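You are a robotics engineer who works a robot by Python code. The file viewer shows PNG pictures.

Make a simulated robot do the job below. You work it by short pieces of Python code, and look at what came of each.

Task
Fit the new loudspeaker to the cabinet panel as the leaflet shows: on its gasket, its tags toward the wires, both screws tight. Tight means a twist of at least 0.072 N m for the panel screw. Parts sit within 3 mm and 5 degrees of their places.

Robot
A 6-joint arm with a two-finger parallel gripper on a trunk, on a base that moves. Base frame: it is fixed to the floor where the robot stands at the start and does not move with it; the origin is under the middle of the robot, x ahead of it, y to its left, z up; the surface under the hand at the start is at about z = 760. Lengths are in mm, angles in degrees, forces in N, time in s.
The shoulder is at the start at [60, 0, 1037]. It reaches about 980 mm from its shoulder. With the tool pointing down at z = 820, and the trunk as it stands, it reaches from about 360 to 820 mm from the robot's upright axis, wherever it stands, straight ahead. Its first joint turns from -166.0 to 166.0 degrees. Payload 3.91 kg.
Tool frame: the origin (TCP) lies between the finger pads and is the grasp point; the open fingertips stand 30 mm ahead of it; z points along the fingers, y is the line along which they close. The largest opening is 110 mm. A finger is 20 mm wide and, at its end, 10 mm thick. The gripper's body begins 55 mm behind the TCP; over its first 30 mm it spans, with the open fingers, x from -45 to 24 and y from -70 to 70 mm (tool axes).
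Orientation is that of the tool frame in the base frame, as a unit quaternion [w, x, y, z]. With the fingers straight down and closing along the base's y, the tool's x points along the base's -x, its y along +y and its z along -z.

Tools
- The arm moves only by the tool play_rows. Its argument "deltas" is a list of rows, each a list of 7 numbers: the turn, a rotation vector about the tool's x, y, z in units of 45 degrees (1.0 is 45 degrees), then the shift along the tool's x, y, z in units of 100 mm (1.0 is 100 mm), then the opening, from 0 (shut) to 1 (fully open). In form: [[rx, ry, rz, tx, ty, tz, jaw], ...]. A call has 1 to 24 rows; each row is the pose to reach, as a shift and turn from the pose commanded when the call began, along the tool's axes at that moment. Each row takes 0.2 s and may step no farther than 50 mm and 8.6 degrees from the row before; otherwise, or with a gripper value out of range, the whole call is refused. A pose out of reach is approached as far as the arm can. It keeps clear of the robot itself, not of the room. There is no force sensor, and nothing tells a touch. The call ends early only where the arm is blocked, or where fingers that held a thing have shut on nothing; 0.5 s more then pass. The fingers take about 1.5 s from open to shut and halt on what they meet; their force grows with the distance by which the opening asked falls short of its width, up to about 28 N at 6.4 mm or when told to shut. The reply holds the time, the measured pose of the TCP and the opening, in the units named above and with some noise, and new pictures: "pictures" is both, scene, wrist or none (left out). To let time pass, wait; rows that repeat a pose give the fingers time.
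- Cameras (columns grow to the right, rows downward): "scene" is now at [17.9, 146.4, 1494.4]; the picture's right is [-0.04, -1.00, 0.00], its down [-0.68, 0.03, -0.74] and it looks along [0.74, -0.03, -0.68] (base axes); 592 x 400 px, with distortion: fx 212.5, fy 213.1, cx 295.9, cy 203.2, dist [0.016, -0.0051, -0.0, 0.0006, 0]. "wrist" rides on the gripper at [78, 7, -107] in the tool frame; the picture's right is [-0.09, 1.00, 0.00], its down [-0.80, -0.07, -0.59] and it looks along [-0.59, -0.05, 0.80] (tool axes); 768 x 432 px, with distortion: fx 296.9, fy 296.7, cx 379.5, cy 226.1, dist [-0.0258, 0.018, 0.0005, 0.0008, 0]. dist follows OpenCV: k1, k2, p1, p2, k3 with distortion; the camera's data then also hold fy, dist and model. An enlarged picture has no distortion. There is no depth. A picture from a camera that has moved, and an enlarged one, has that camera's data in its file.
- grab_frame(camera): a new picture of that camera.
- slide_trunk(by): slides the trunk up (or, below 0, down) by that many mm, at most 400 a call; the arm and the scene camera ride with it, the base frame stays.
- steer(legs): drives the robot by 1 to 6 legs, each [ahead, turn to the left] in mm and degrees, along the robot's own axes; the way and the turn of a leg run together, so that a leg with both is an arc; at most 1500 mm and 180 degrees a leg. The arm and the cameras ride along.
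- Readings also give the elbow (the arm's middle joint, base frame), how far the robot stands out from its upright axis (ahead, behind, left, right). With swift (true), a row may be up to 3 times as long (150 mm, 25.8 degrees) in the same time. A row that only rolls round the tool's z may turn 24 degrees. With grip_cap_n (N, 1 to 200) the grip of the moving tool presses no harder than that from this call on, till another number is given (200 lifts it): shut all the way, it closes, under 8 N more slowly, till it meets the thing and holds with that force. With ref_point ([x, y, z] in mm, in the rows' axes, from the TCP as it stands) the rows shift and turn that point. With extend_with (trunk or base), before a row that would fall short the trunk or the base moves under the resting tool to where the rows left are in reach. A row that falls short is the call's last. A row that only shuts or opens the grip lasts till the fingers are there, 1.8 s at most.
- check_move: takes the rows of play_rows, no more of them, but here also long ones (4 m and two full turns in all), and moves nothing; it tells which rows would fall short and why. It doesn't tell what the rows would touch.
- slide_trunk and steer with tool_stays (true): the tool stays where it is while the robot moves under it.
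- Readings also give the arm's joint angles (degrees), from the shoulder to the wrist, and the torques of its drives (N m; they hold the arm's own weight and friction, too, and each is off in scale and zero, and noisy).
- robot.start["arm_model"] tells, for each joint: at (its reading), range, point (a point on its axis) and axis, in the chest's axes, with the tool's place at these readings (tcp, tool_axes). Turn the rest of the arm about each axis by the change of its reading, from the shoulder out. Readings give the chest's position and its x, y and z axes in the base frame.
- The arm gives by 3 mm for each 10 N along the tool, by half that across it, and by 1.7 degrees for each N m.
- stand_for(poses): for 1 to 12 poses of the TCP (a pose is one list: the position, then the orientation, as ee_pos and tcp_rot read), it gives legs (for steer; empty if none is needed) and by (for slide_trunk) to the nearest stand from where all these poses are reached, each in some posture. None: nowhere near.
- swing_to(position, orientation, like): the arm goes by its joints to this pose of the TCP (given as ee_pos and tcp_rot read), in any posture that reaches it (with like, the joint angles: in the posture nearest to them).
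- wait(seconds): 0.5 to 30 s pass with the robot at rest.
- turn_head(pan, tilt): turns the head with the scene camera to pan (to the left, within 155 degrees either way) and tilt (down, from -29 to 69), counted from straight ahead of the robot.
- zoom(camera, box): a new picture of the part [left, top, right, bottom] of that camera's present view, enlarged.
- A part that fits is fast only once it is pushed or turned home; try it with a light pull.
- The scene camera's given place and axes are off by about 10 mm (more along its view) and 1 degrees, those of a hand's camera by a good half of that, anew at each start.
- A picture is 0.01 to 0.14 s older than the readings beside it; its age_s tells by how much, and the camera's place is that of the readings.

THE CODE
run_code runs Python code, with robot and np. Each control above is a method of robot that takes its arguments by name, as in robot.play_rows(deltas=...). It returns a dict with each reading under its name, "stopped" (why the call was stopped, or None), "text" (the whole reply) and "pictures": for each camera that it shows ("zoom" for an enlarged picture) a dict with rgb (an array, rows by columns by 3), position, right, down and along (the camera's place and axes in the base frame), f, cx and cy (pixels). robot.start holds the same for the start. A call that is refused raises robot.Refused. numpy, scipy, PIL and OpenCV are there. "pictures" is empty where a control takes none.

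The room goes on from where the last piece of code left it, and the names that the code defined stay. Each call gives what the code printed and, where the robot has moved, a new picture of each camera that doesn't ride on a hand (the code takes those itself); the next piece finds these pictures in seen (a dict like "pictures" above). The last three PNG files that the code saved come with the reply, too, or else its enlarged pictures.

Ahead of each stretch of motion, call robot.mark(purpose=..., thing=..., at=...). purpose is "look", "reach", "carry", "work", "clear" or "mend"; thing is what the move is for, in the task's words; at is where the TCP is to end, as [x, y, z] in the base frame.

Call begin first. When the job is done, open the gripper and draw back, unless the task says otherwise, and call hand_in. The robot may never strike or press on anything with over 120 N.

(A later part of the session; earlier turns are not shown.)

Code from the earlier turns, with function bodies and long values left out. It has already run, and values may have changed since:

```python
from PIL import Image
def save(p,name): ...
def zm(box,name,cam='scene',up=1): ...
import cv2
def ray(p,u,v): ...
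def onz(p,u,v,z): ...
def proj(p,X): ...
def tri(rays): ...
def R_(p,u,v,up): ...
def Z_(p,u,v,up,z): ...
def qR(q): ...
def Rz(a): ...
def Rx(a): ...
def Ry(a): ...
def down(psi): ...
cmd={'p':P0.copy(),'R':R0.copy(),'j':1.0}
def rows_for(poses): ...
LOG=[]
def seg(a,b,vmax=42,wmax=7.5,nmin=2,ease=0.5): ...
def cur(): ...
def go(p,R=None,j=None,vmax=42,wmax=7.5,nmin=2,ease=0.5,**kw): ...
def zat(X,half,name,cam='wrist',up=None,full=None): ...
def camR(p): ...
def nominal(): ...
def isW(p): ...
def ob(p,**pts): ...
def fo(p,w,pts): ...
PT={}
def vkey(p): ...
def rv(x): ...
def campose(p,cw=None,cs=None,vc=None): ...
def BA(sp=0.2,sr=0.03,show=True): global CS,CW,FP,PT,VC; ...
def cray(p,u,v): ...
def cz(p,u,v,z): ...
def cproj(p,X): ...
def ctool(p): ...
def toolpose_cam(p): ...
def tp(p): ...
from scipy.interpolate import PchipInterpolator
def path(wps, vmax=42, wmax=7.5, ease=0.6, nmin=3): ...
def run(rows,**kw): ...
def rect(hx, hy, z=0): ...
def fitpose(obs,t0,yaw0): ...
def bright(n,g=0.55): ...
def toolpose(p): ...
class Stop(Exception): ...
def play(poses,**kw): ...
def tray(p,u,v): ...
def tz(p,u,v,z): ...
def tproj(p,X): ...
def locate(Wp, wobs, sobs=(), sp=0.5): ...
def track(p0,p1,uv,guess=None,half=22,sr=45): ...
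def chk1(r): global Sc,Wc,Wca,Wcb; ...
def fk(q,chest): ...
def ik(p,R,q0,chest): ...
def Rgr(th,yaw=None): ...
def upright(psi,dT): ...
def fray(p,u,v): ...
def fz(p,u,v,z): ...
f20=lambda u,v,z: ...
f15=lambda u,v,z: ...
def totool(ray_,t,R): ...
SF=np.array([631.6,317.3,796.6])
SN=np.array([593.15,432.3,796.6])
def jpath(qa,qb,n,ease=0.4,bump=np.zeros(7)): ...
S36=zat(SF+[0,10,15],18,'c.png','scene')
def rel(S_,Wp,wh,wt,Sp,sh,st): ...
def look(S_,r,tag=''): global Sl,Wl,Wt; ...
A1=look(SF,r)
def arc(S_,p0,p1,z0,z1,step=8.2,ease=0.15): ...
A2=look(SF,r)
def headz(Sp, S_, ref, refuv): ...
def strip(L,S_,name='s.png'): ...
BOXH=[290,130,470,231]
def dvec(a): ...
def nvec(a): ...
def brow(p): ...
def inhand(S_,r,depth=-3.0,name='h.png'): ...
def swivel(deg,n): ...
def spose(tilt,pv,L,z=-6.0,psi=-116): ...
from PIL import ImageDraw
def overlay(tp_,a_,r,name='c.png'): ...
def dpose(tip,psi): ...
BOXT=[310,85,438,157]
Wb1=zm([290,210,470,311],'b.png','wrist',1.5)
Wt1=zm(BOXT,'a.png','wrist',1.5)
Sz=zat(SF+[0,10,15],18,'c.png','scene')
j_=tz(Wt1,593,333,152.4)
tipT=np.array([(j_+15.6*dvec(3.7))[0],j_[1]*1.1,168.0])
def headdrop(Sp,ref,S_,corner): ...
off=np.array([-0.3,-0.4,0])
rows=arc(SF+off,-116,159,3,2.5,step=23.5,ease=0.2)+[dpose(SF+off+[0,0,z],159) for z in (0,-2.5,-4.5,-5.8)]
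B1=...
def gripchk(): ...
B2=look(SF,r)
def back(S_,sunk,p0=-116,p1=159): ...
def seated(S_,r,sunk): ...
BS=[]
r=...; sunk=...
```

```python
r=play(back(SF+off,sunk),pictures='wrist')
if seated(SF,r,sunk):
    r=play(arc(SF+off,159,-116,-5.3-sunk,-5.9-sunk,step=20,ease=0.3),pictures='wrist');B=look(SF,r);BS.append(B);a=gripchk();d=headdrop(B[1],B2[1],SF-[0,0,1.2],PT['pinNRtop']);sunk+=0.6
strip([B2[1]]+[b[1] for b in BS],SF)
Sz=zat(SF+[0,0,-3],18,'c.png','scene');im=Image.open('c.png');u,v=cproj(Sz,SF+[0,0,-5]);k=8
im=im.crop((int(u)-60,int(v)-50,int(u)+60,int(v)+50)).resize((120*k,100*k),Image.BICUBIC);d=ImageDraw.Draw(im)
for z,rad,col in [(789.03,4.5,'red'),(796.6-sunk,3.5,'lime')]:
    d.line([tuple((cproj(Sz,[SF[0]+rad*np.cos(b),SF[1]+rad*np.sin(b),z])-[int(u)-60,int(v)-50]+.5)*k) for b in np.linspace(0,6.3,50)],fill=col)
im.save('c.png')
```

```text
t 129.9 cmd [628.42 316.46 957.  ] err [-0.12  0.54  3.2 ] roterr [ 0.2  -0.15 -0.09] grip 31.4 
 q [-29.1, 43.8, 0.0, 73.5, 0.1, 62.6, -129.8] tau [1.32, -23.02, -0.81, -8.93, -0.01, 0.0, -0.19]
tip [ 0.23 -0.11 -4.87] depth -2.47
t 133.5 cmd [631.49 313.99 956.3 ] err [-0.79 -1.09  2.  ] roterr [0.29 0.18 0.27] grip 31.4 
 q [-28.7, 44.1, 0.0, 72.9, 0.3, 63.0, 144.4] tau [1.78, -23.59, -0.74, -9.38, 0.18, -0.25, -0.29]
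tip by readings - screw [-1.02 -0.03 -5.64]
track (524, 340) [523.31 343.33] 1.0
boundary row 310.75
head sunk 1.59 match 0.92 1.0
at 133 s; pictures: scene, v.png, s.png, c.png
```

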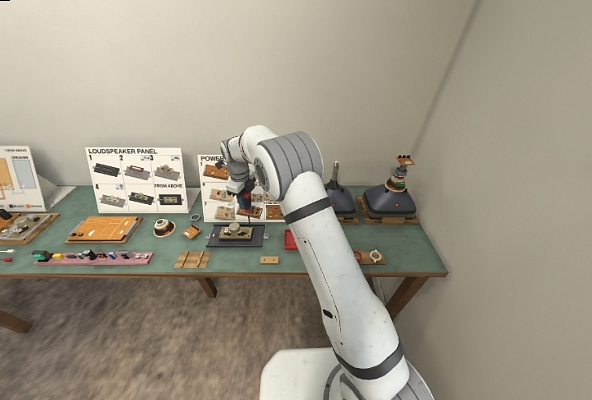

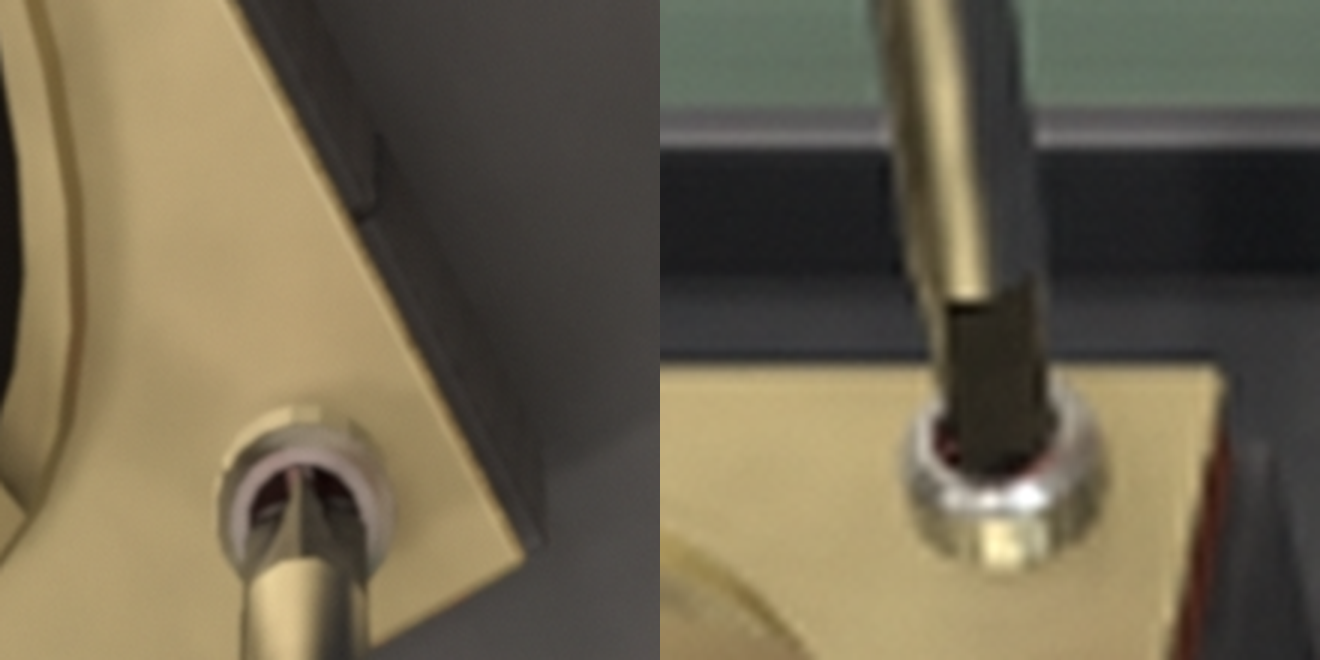

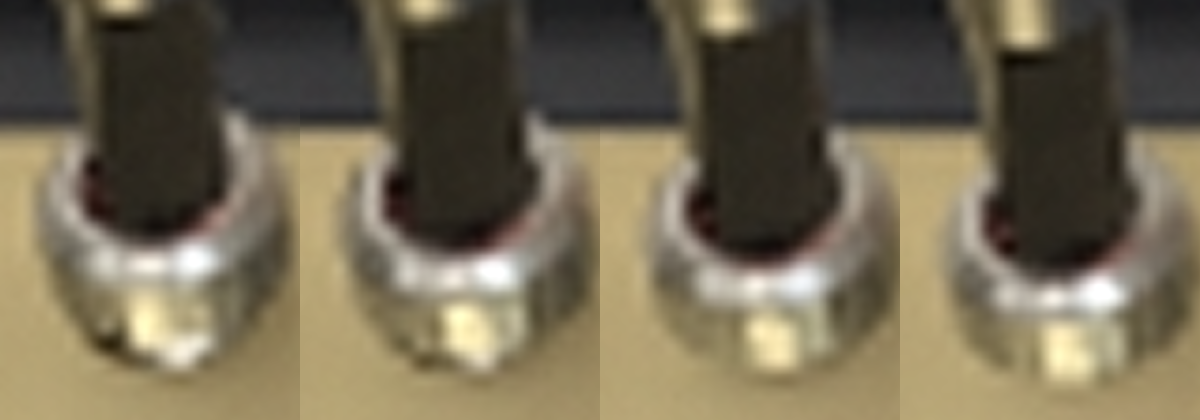

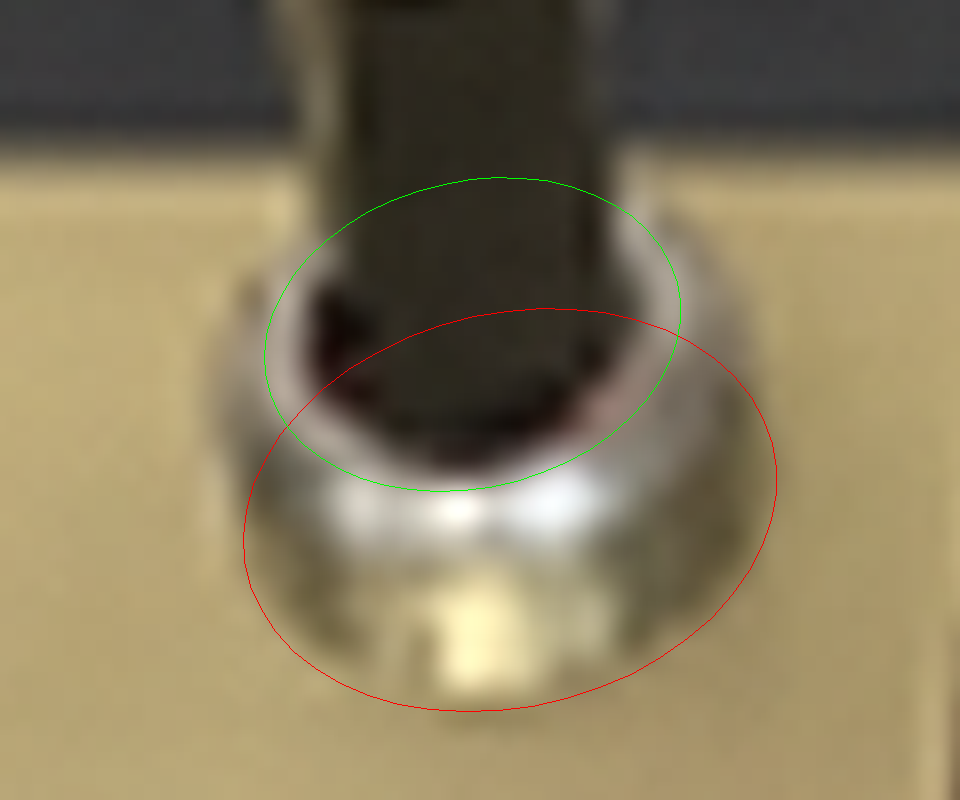

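```python
t7=[x[2]['joint torques'][6] for x in LOG];print('idle',np.median(t7),np.std(t7))
def tile(L,name='t.png'):
    im=Image.new('RGB',(260*len(L),520))
    for i,(Wt_,Sp,S_) in enumerate(L):
        im.paste(Image.fromarray((255*(Wt_['rgb'][145:232,352:439]/255.)**.75).astype('uint8')).resize((260,260),Image.LANCZOS),(260*i,0))
        u,v=(cproj(Sp,S_)+.5)/2-.5;M=np.array([[4.5,0,125-4.5*u],[0,4.5,110-4.5*v]]);im.paste(Image.fromarray(cv2.warpAffine(Sp['rgb'],M,(260,260),flags=cv2.INTER_CUBIC)),(260*i,260))
    im.save(name)
def feel(S_,psis,press=5.8,lim=-0.14):
    global sunk,psi_now,r
    L=[]
    for p1 in psis:
        s1=sunk+0.8*(psi_now-p1)/360
        r=play(arc(S_+off,psi_now,p1,-press-sunk,-press-s1,step=20 if psi_now-p1>60 else 12,ease=0.3),pictures='wrist');sunk=s1;psi_now=p1
        B=look(S_,r);L.append((*B,S_));a=gripchk();print('   PSI',p1,'T7',r['joint torques'][6])
        if r['joint torques'][6]>lim or np.abs(a-gref).max()>5:break
    tile(L);return L
gref=np.array([523.3,343.3])
r=play(back(SF+off,sunk),pictures='wrist');psi_now=159
if seated(SF,r,sunk):L1=feel(SF,[44,4,-26,-56,-86,-116])
```

```text
idle -0.24 0.04312034151715963
t 137.3 cmd [628.42 316.46 956.4 ] err [-0.12  0.24  2.3 ] roterr [ 0.02  0.11 -0.2 ] grip 31.4 
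 q [-29.1, 44.0, 0.0, 73.1, 0.0, 62.9, -129.6] tau [1.18, -23.82, -0.75, -9.75, -0.01, -0.22, -0.22]
tip [-0.58 -0.62 -6.17] depth -3.17
t 139.1 cmd [632.12 319.7  955.54] err [ 0.18 -0.1   2.76] roterr [-0.19  0.17  0.31] grip 31.4 
 q [-29.2, 44.9, 0.0, 71.5, -0.1, 63.9, -15.0] tau [1.36, -22.69, -0.77, -8.59, 0.49, -0.57, -0.21]
tip by readings - screw [-0.58 -0.61 -6.01]
track (524, 340) [524.61 343.34] 0.9
boundary row 310.75
   PSI 44 T7 -0.21
t 140.4 cmd [633.73 318.52 955.46] err [0.27 0.28 3.24] roterr [-0.34 -0.01  0.24] grip 31.4 
 q [-29.1, 45.0, 0.0, 71.4, -0.2, 63.8, 25.0] tau [1.0, -22.61, -1.04, -8.42, 0.38, -0.59, -0.23]
tip by readings - screw [-0.1  -0.9  -5.39]
track (524, 340) [522.89 344.03] 0.98
boundary row 310.75
   PSI 4 T7 -0.23
t 141.3 cmd [634.21 317.09 955.39] err [0.49 0.61 2.41] roterr [-0.2   0.16  0.23] grip 31.4 
 q [-29.0, 45.0, 0.0, 71.3, -0.1, 64.0, 54.8] tau [1.47, -22.33, -0.96, -8.16, 0.37, -0.36, -0.27]
tip by readings - screw [-0.04 -0.82 -6.43]
track (524, 340) [522.12 344.98] 0.93
boundary row 310.75
   PSI -26 T7 -0.27
t 142.3 cmd [633.91 315.61 955.32] err [0.49 1.19 2.88] roterr [0.06 0.36 0.05] grip 31.4 
 q [-28.7, 44.9, 0.0, 71.5, 0.3, 64.0, 84.5] tau [1.65, -23.86, -0.78, -9.08, 0.06, -0.47, -0.18]
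tip by readings - screw [-0.87 -0.46 -6.49]
track (524, 340) [522.29 344.21] 0.86
boundary row 309.25
   PSI -56 T7 -0.18
t 143.3 cmd [632.92 314.47 955.26] err [ 0.88 -0.07  2.64] roterr [0.15 0.49 0.13] grip 31.4 
 q [-28.6, 44.6, 0.0, 72.1, 0.3, 63.6, 114.4] tau [1.76, -24.05, -0.95, -8.83, 0.24, -0.48, -0.25]
tip by readings - screw [-0.64 -0.25 -6.66]
track (524, 340) [523.27 344.11] 0.99
boundary row 309.25
   PSI -86 T7 -0.25
t 144.3 cmd [631.49 313.99 955.19] err [ 0.91 -0.79  3.91] roterr [0.33 0.34 0.01] grip 31.4 
 q [-28.6, 44.2, 0.0, 72.7, 0.4, 63.2, 144.4] tau [1.72, -23.98, -0.96, -9.03, 0.24, -0.5, -0.27]
tip by readings - screw [-0.79 -0.94 -6.02]
track (524, 340) [523.   344.21] 1.0
boundary row 309.25
   PSI -116 T7 -0.27
at 144 s; pictures: scene, v.png, t.png
```

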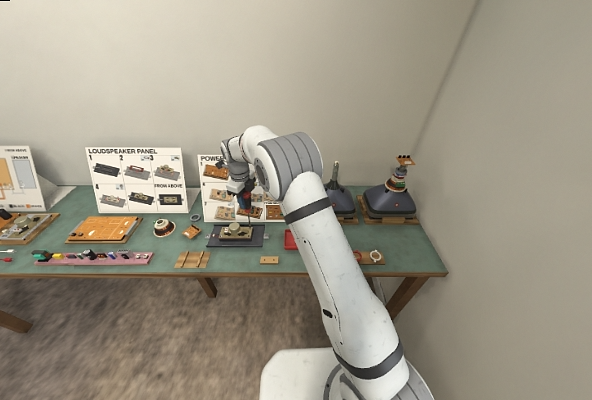

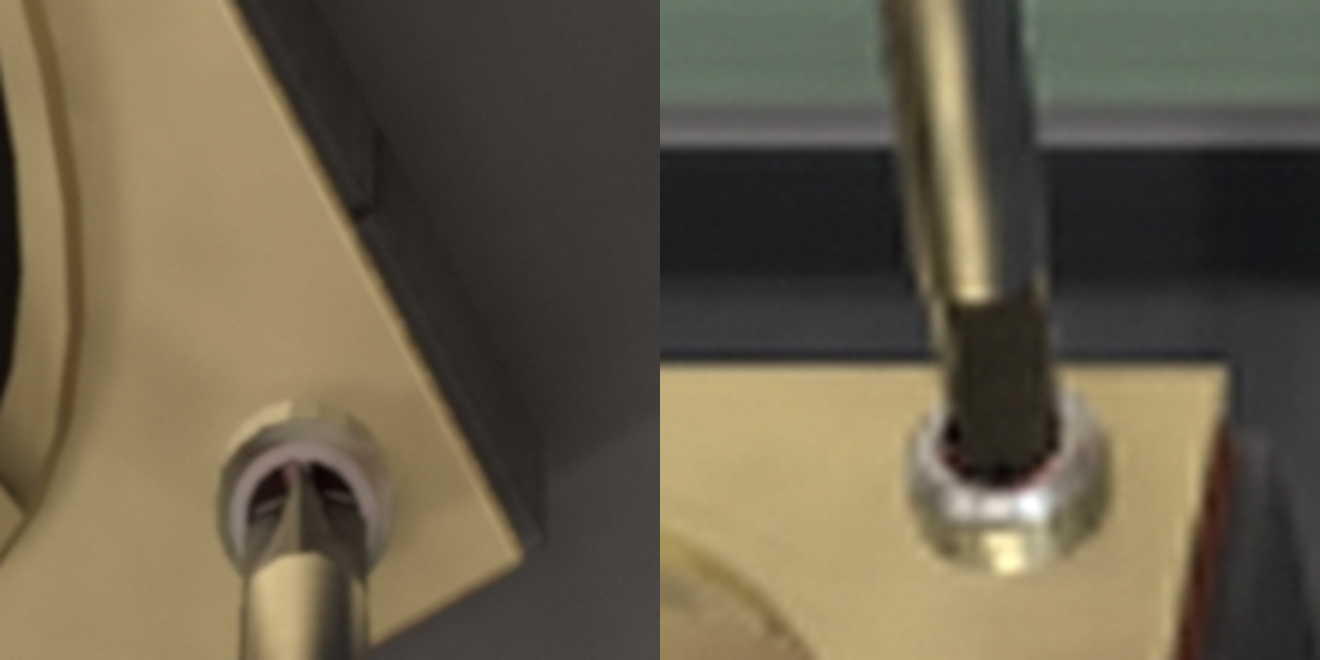

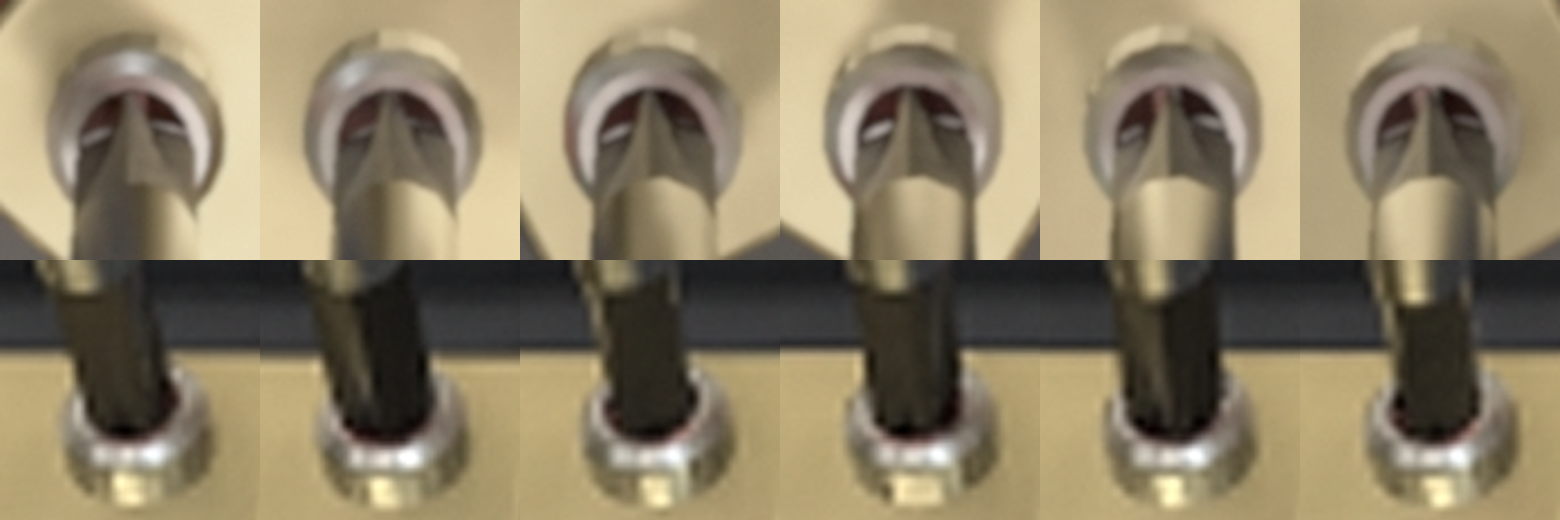

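```python
for x in L1:headdrop(x[1],BS[-1][1],SF-[0,0,3],PT['pinNRtop'])
strip([b[1] for b in BS]+[L1[-1][1]],SF)
def gapview(S_,sunk,name='c.png'):
    Sz=zat(S_+[0,0,-3],18,name,'scene');im=Image.open(name);u,v=cproj(Sz,S_+[0,0,-5]);k=8
    im=im.crop((int(u)-60,int(v)-50,int(u)+60,int(v)+50)).resize((120*k,100*k),Image.BICUBIC);d=ImageDraw.Draw(im)
    for z,rad,col in [(789.03,4.5,'red'),(796.6-sunk,3.5,'lime')]:
        d.line([tuple((cproj(Sz,[S_[0]+rad*np.cos(b),S_[1]+rad*np.sin(b),z])-[int(u)-60,int(v)-50]+.5)*k) for b in np.linspace(0,6.3,50)],fill=col)
    im.save(name)
gapview(SF,sunk)
```

```text
head sunk 0.35 match 0.93 1.0
head sunk 0.42 match 0.93 0.99
head sunk 0.42 match 0.95 1.0
head sunk 0.48 match 0.87 0.99
head sunk 0.62 match 0.94 1.0
head sunk 0.62 match 0.95 0.99
at 144 s; pictures: s.png, c.png
```

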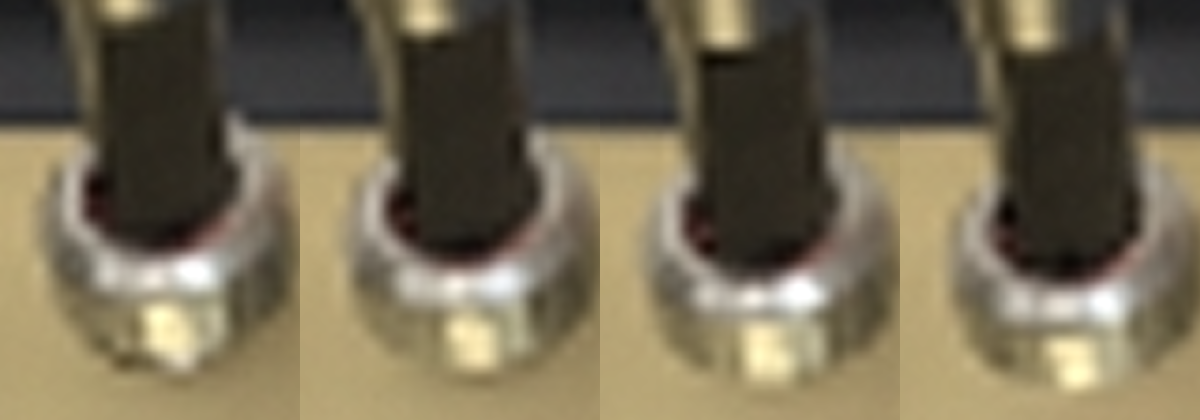

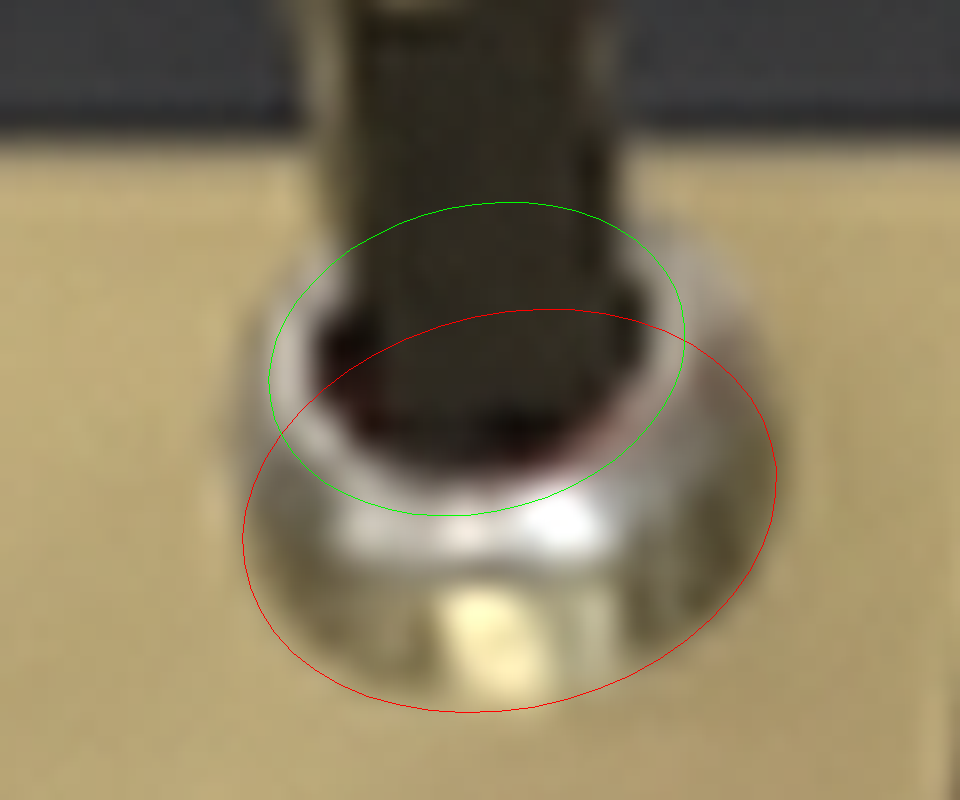

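```python
gref=np.array([523.0,344.2])
r=play(back(SF+off,sunk),pictures='wrist');psi_now=159
if seated(SF,r,sunk):
    L2=feel(SF,[114,74,34,-6])
    for x in L2:headdrop(x[1],L1[-1][1],SF-[0,0,3.6],PT['pinNRtop'])
```

```text
t 148.6 cmd [628.42 316.46 955.79] err [0.58 0.34 2.01] roterr [-0.2   0.15 -0.2 ] grip 31.4 
 q [-29.2, 44.2, 0.0, 72.8, -0.1, 63.2, -129.6] tau [2.04, -22.19, -0.9, -9.14, 0.15, -0.43, -0.31]
tip [-0.15 -1.01 -6.57] depth -2.96
t 150.0 cmd [628.95 318.63 955.09] err [1.15 0.27 3.71] roterr [0.   0.   0.08] grip 31.4 
 q [-29.2, 44.2, 0.0, 72.9, 0.0, 62.9, -84.8] tau [1.96, -22.66, -0.94, -8.36, 0.27, -0.35, -0.29]
tip by readings - screw [ 0.22 -0.77 -6.31]
track (524, 340) [523.42 343.39] 0.95
boundary row 310.75
   PSI 114 T7 -0.29
t 151.1 cmd [630.61 319.73 955.  ] err [0.69 1.17 3.3 ] roterr [-0.34 -0.12  0.31] grip 31.4 
 q [-29.5, 44.6, 0.0, 72.1, -0.5, 63.4, -44.6] tau [1.08, -22.74, -0.86, -8.35, 0.39, -0.4, -0.21]
tip by readings - screw [ 0.75 -0.51 -6.81]
track (524, 340) [523.5  343.86] 0.97
boundary row 309.25
   PSI 74 T7 -0.21
t 152.4 cmd [632.59 319.51 954.91] err [0.21 1.39 3.59] roterr [-0.51  0.09  0.19] grip 31.4 
 q [-29.4, 45.0, 0.0, 71.3, -0.5, 64.0, -4.6] tau [0.98, -22.5, -0.84, -8.3, 0.52, -0.4, -0.24]
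tip by readings - screw [-0.47 -1.02 -6.47]
track (524, 340) [524.63 344.67] 0.89
boundary row 309.25
   PSI 34 T7 -0.24
t 153.6 cmd [633.97 318.07 954.82] err [0.43 0.13 1.98] roterr [0.01 0.11 0.27] grip 31.4 
 q [-28.9, 45.0, 0.0, 71.4, 0.0, 63.7, 34.6] tau [2.39, -20.78, -0.82, -8.5, 0.13, -0.6, -0.28]
tip by readings - screw [-0.11 -0.64 -7.76]
track (524, 340) [523.3  345.39] 0.98
boundary row 309.25
   PSI -6 T7 -0.28
head sunk -0.07 match 0.93 0.99
head sunk 0.14 match 0.92 0.99
head sunk 0.21 match 0.9 0.99
head sunk 0.28 match 0.93 1.0
at 154 s; pictures: scene, v.png, t.png
```

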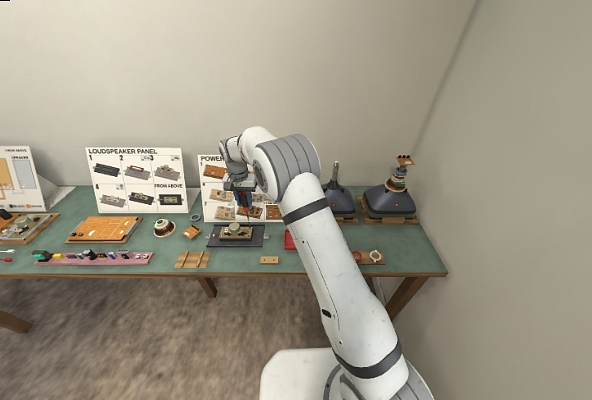

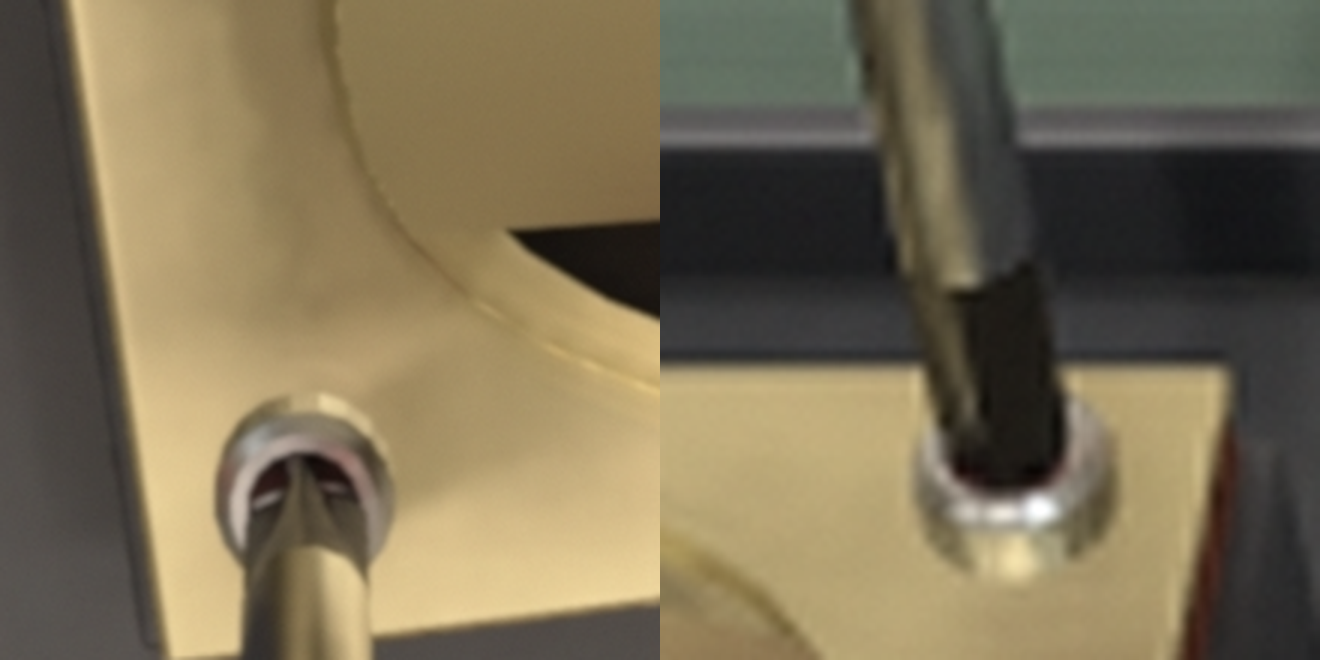

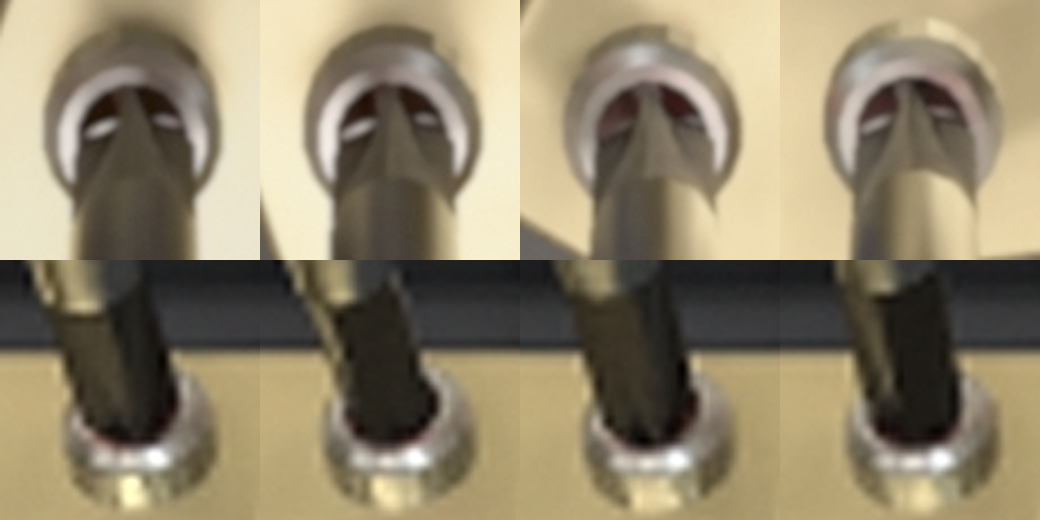

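```python
L3=feel(SF,[-34,-62,-89,-116])
for x in L3:headdrop(x[1],L1[-1][1],SF-[0,0,3.6],PT['pinNRtop'])
```

```text
t 154.5 cmd [634.21 316.68 954.76] err [ 0.79 -1.68  3.44] roterr [0.   0.   0.39] grip 31.4 
 q [-28.8, 44.8, 0.0, 71.8, 0.1, 63.5, 62.4] tau [2.05, -20.76, -0.75, -8.32, 0.44, -0.27, 0.0]
tip by readings - screw [-0.02 -2.28 -6.9 ]
track (524, 340) [521.77 347.07] 0.91
boundary row 309.25
   PSI -34 T7 0.0
head sunk 0.35 match 0.92 0.99
at 155 s; pictures: scene, v.png, t.png
```

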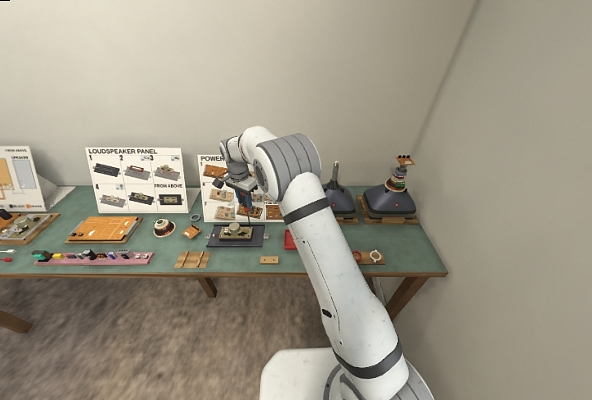

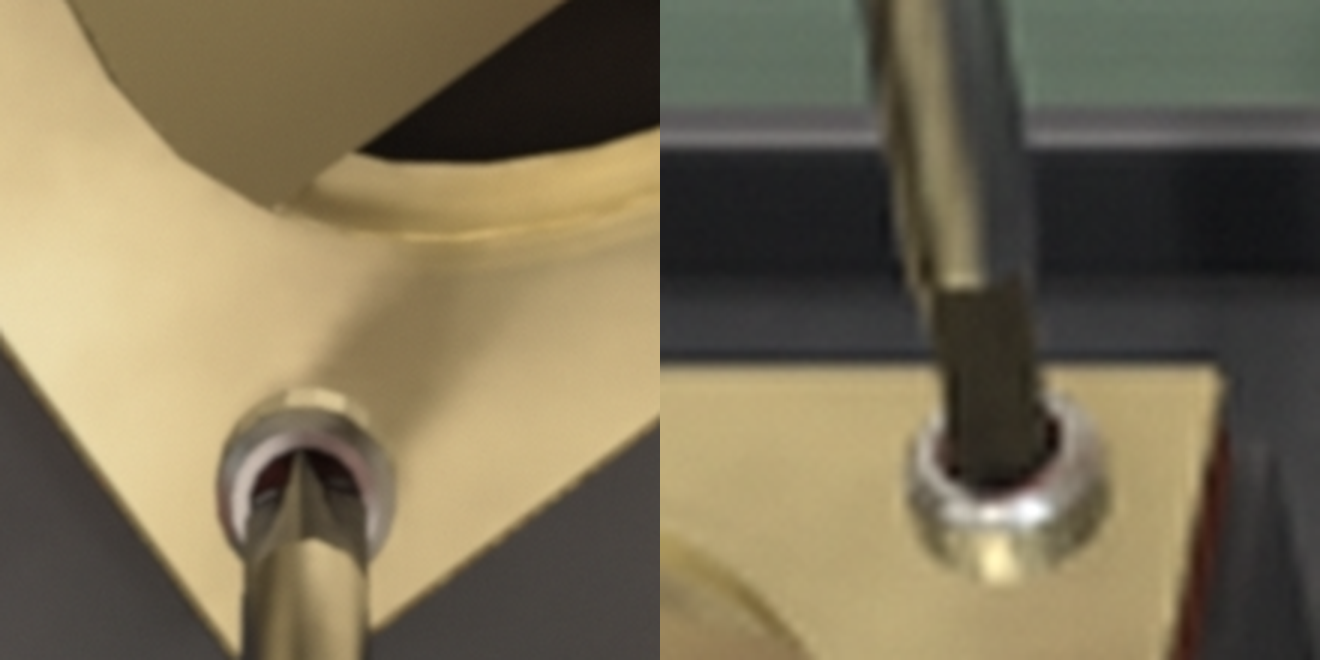

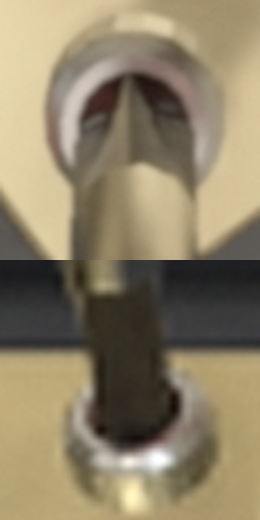

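```python
r2=robot.wait(seconds=0.5);print(r2['joint torques'],r2['joint angles'],r2['grip_width'])
B=look(SF,r);gripchk()
```

```text
[1.66, -20.93, -0.71, -7.79, 0.34, -0.35, -0.06] [-28.8, 44.8, 0.0, 71.8, 0.1, 63.4, 62.5] 31.4
tip by readings - screw [-0.02 -2.28 -6.9 ]
track (524, 340) [521.65 347.27] 0.9
boundary row 309.25
at 155 s; pictures: scene, v.png
```

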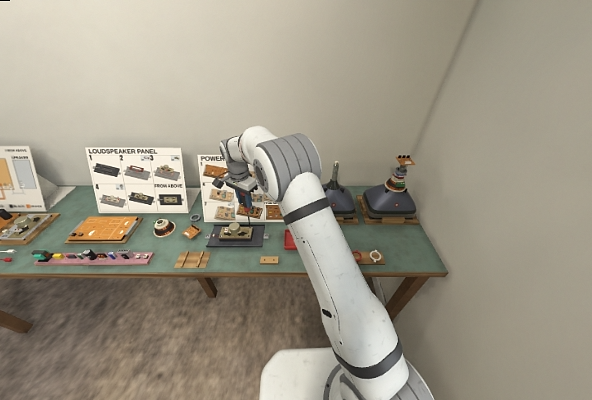

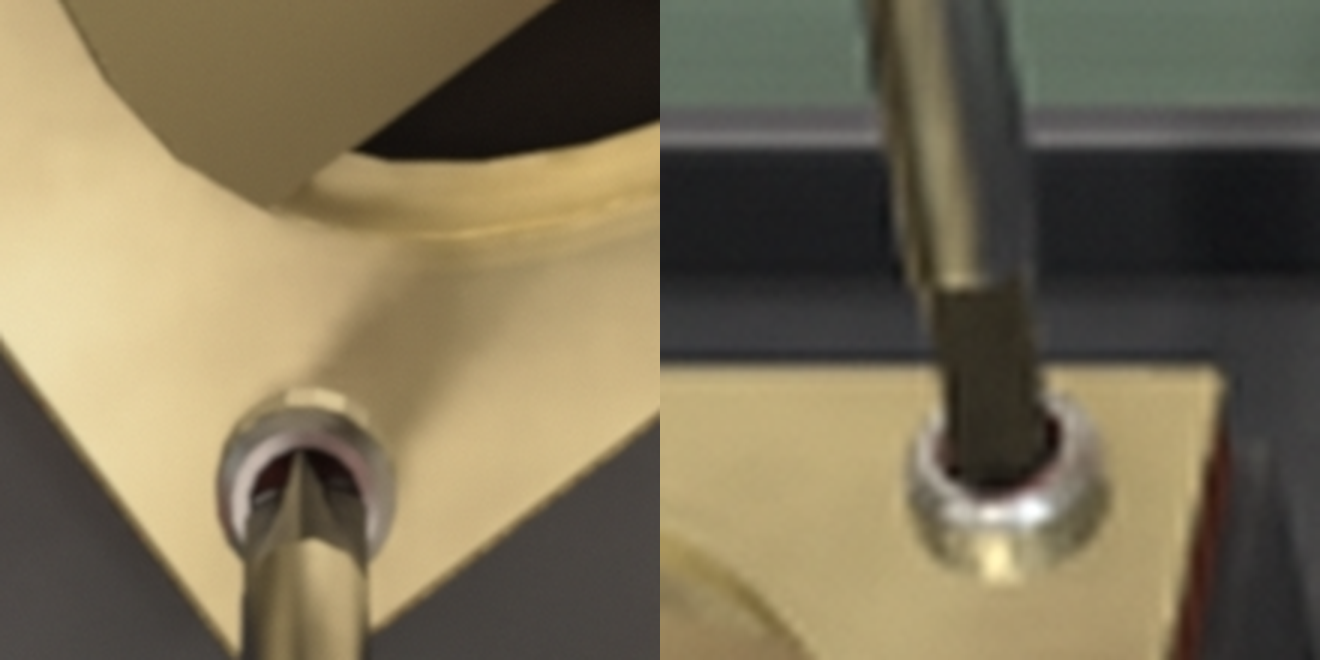

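```python
robot.mark(purpose='carry',thing='screwdriver',at=[float(x) for x in dpose(SN+[0,0,4],168)[0]])
wp=np.array([SF+[0,0,-6],SF+[0,0,12],SF*0.85+SN*0.15+[0,0,42],(SF+SN)/2+[0,0,50],SF*0.15+SN*0.85+[0,0,42],SN+[0,0,16],SN+off+[0,0,4]]);s=np.r_[0,np.cumsum(np.linalg.norm(np.diff(wp,axis=0),axis=1))];f=PchipInterpolator(s/s[-1],wp)
n=18;t=np.linspace(0,1,n+1)[1:];u=0.25*t+0.75*(3*t*t-2*t**3);ps=np.interp(np.arange(1,n+1),[0,2,3,14,16],[-33,-32,-22,160,168])
rows=[dpose(f(a),b) for a,b in zip(u,ps)]
r=play(rows,pictures='wrist');Wn=zm(BOXT,'a.png','wrist',1.5);SN0=zat(SN+[0,10,15],18,'c.png','scene');seated(SN,r,0);gripchk()
```

```text
Traceback (most recent call last):
  File "code85", line 5, in <module>
    r=play(rows,pictures='wrist');Wn=zm(BOXT,'a.png','wrist',1.5);SN0=zat(SN+[0,10,15],18,'c.png','scene');seated(SN,r,0);gripchk()
  File "code30", line 3, in play
    r=robot.play_rows(deltas=rows_for(poses),**kw)
Refused: row 3 steps farther than a row can; nothing moved
at 155 s; pictures: scene
```

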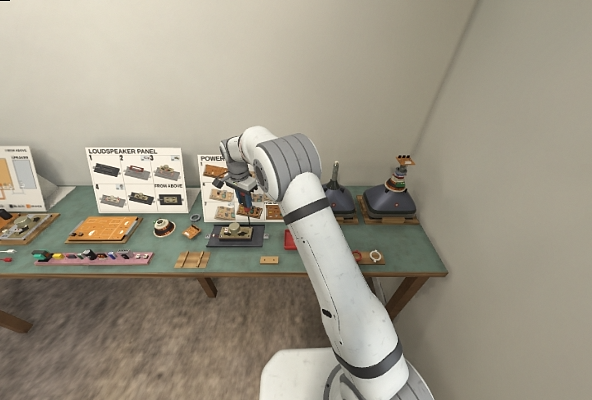

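```python
n=17;t=np.linspace(0,1,n+1)[1:];u=0.25*t+0.75*(3*t*t-2*t**3);ps=[-33,-32]+[-32+8.4*i for i in range(1,n-1)]
rows=[dpose(f(a),b) for a,b in zip(u,ps)];rows+=arc(SN+off,ps[-1],168,4,4,step=22,ease=0.2)
r=play(rows,pictures='wrist');Wn=zm(BOXT,'a.png','wrist',1.5);SN0=zat(SN+[0,10,15],18,'c.png','scene');seated(SN,r,0);gripchk()
```

```text
t 159.7 cmd [590.07 431.01 968.6 ] err [ 0.23  1.89 -1.1 ] roterr [-0.1   0.13  0.07] grip 31.4 
 q [-39.1, 48.8, 0.0, 62.6, 0.0, 68.7, -128.9] tau [1.11, -27.83, -0.74, -11.14, 0.19, -0.07, -0.24]
tip [-0.11  0.54  3.18] depth 3.18
track (524, 340) [523.02 346.04] 0.97
boundary row 309.25
at 160 s; pictures: scene, a.png, c.png
```

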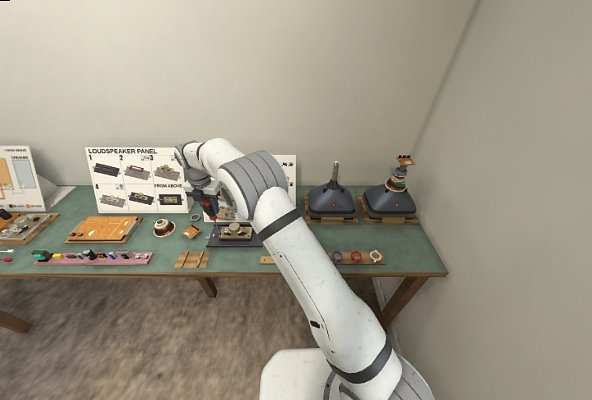

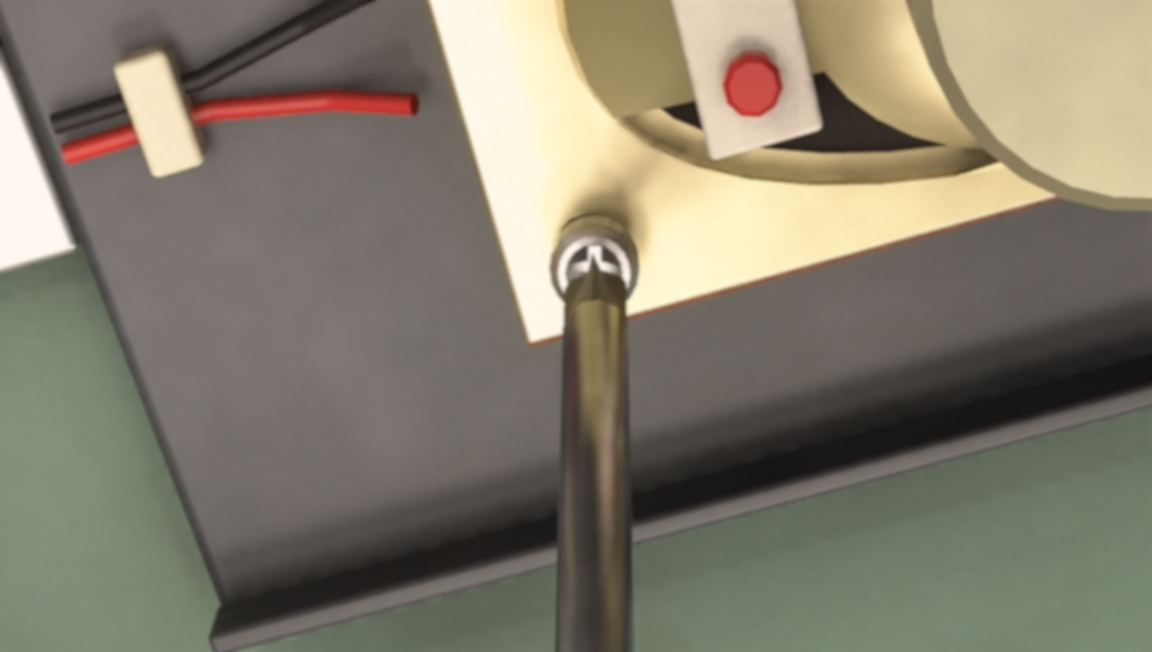

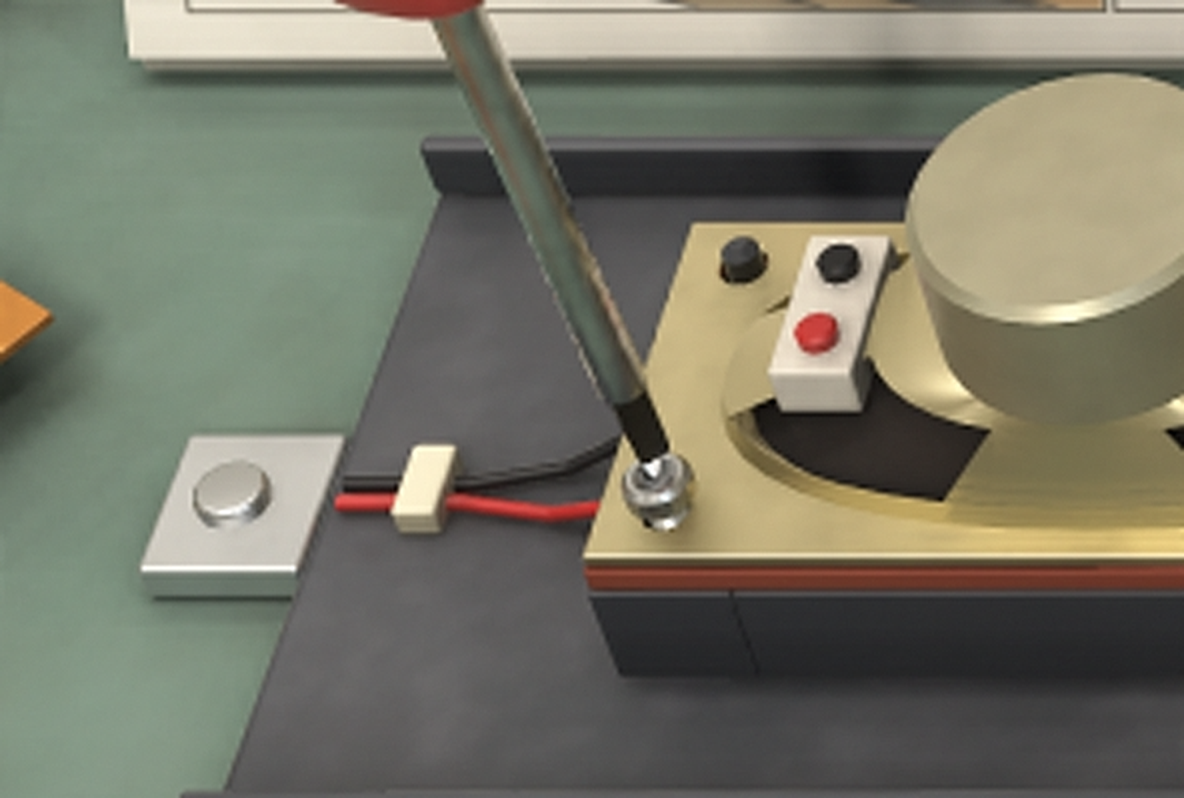

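```python
j_=tz(Wn,595.5,314,152.4);print(j_)
tipT=np.array([(j_+15.6*dvec(4.3))[0],j_[1]*1.1,168.0]);print(tipT)
t,R=toolpose(r['pictures']['wrist']);hd=tz(Wn,595,277,171);print('tip-head',R@(tipT-hd),'cmd tip-SN',cmd['p']+cmd['R']@tipT-SN)
off=np.array([0.1,-0.2,0])
robot.mark(purpose='work',thing='first screw',at=[float(x) for x in dpose(SN+[0,0,-7],168)[0]])
sunk=0
r=play([dpose(SN+off+[0,0,z],168) for z in (2,0,-2,-4,-5.2)],pictures='wrist');C0=look(SN,r,'0');CS_=[]
if seated(SN,r,0):
    r=play(arc(SN+off,168,-104,-5.3,-5.9,step=20,ease=0.3),pictures='wrist');sunk=0.6;C=look(SN,r);CS_.append(C);gripchk();headdrop(C[1],C0[1],SN,PT['pinFLtop']);strip([SN0,C0[1],C[1]],SN)
```

```text
[  3.28  -0.91 152.4 ]
[  4.45  -1.   168.  ]
tip-head [ 2.94 -1.03  3.  ] cmd tip-SN [ 1.48 -1.24  4.  ]
t 161.0 cmd [588.69 432.05 959.4 ] err [0.81 0.85 2.1 ] roterr [-0.23  0.02 -0.06] grip 31.4 
 q [-39.3, 49.2, 0.0, 62.8, -0.2, 68.1, -128.5] tau [0.95, -24.13, -0.76, -9.37, 0.37, -0.54, -0.23]
tip by readings - screw [ 0.88 -0.85 -2.43]
tip [ 0.88 -0.85 -2.43] depth -2.43
t 164.7 cmd [593.14 427.54 958.7 ] err [-0.34 -0.74  2.1 ] roterr [0.11 0.23 0.03] grip 31.4 
 q [-38.6, 49.1, 0.0, 63.1, 0.3, 67.9, 142.4] tau [1.53, -23.6, -0.87, -9.92, -0.2, -0.64, -0.18]
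tip by readings - screw [-1.18 -1.41 -3.58]
track (524, 340) [523.68 351.73] 0.98
boundary row 306.25
head sunk 0.62 match 0.96 0.99
at 165 s; pictures: scene, v0.png, v.png, s.png
```

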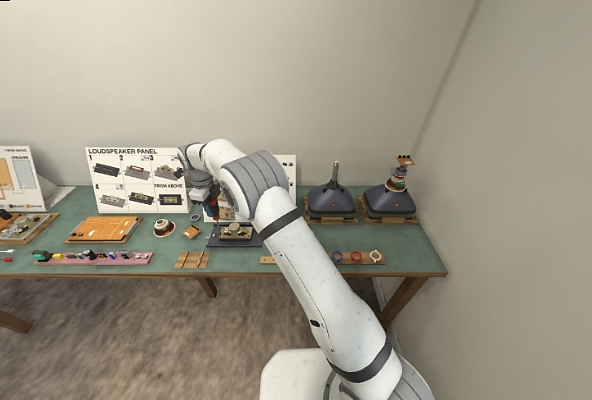

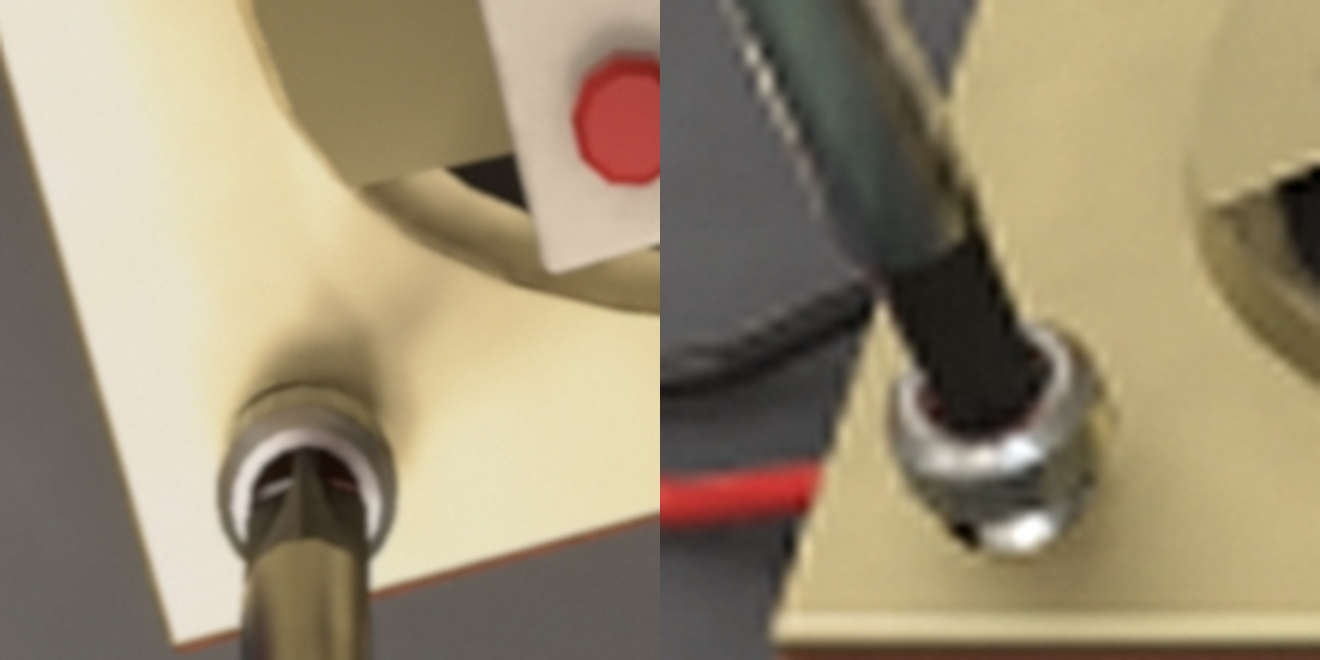

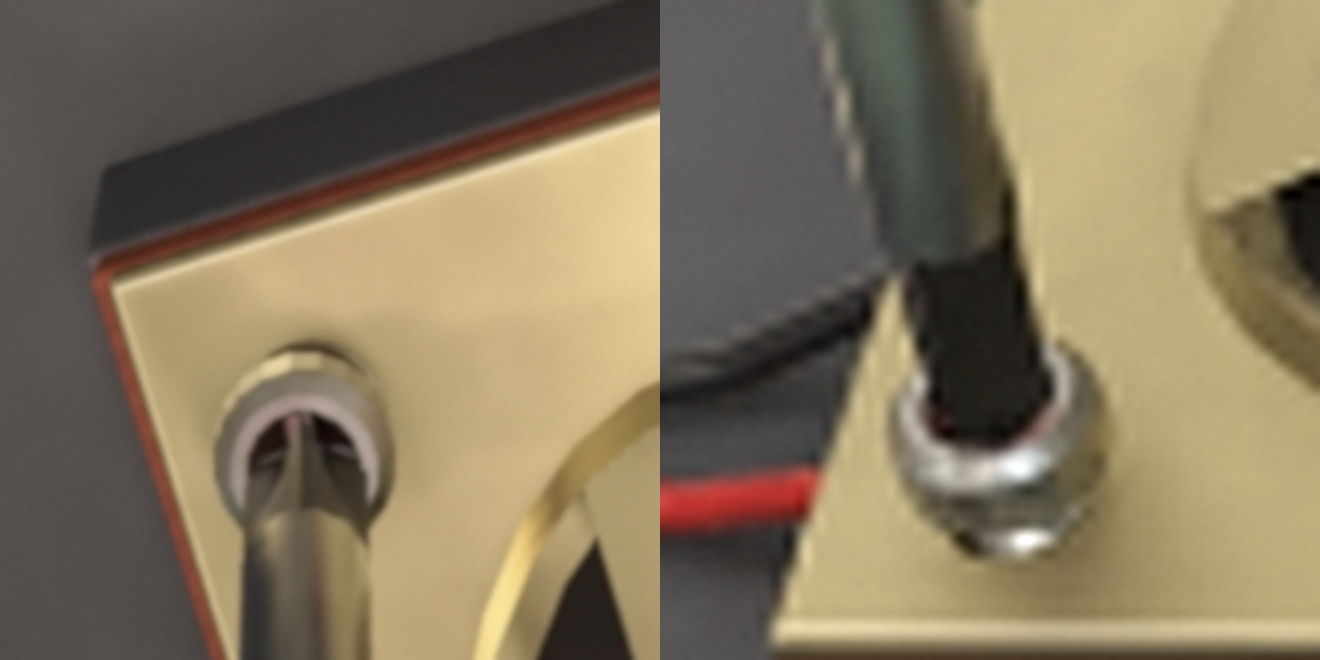

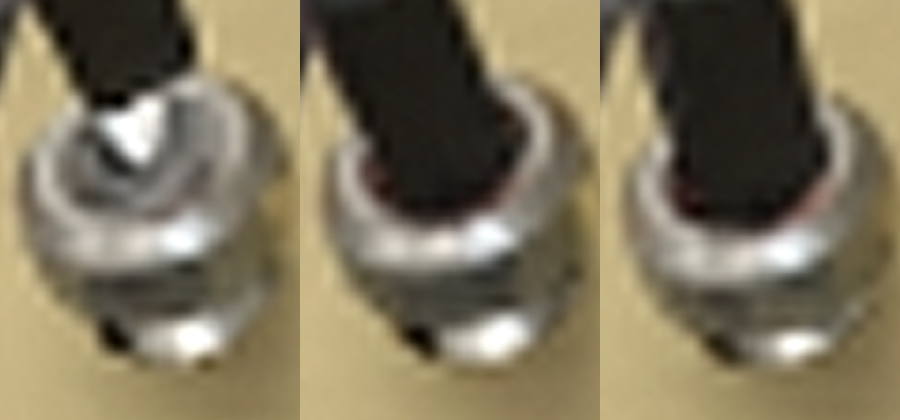

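```python
def vpx(u,v):return ((u+.5)/3+295)*1.5-.5,((v+.5)/3+20)*1.5-.5
print(tz(C0[0],*vpx(307,500),165),tz(C[0],*vpx(305,467),165),tz(B2[0],*vpx(302,527),165))
x_=tz(C[0],*vpx(305,467),165);tipT=np.array([x_[0]-0.3,x_[1],168.0]);print(tipT)
gref=np.array([523.7,351.7])
def cycles(k):
    global r,sunk,C
    for i in range(k):
        r=play(back(SN+off,sunk,-104,170),pictures='wrist')
        if not seated(SN,r,sunk):look(SN,r);break
        r=play(arc(SN+off,170,-104,-5.3-sunk,-5.9-sunk,step=20,ease=0.3),pictures='wrist');C=look(SN,r);a=gripchk();d=headdrop(C[1],CS_[-1][1],SN-[0,0,sunk],PT['pinFLtop']);CS_.append(C);sunk+=0.6
        if abs(d-0.6)>0.25 or np.abs(a-gref).max()>7 or r['joint torques'][6]>-0.12:break
    strip([c[1] for c in CS_[-4:]],SN)
cycles(3)
```

```text
[  2.82  -1.1  165.  ] [  4.41  -1.05 165.  ] [  1.54  -1.47 165.  ]
[  4.11  -1.05 168.  ]
t 168.7 cmd [589.02 431.78 958.8 ] err [1.68 0.72 5.  ] roterr [ 0.09 -0.24  0.02] grip 31.4 
 q [-39.2, 48.8, 0.0, 63.2, -0.1, 67.7, -130.8] tau [1.28, -20.89, -0.9, -7.47, 0.09, -0.51, -0.2]
tip [ 1.78 -0.16 -0.28] depth 0.32
tip by readings - screw [ 1.78 -0.16 -0.28]
at 169 s; pictures: scene, v.png, s.png
```

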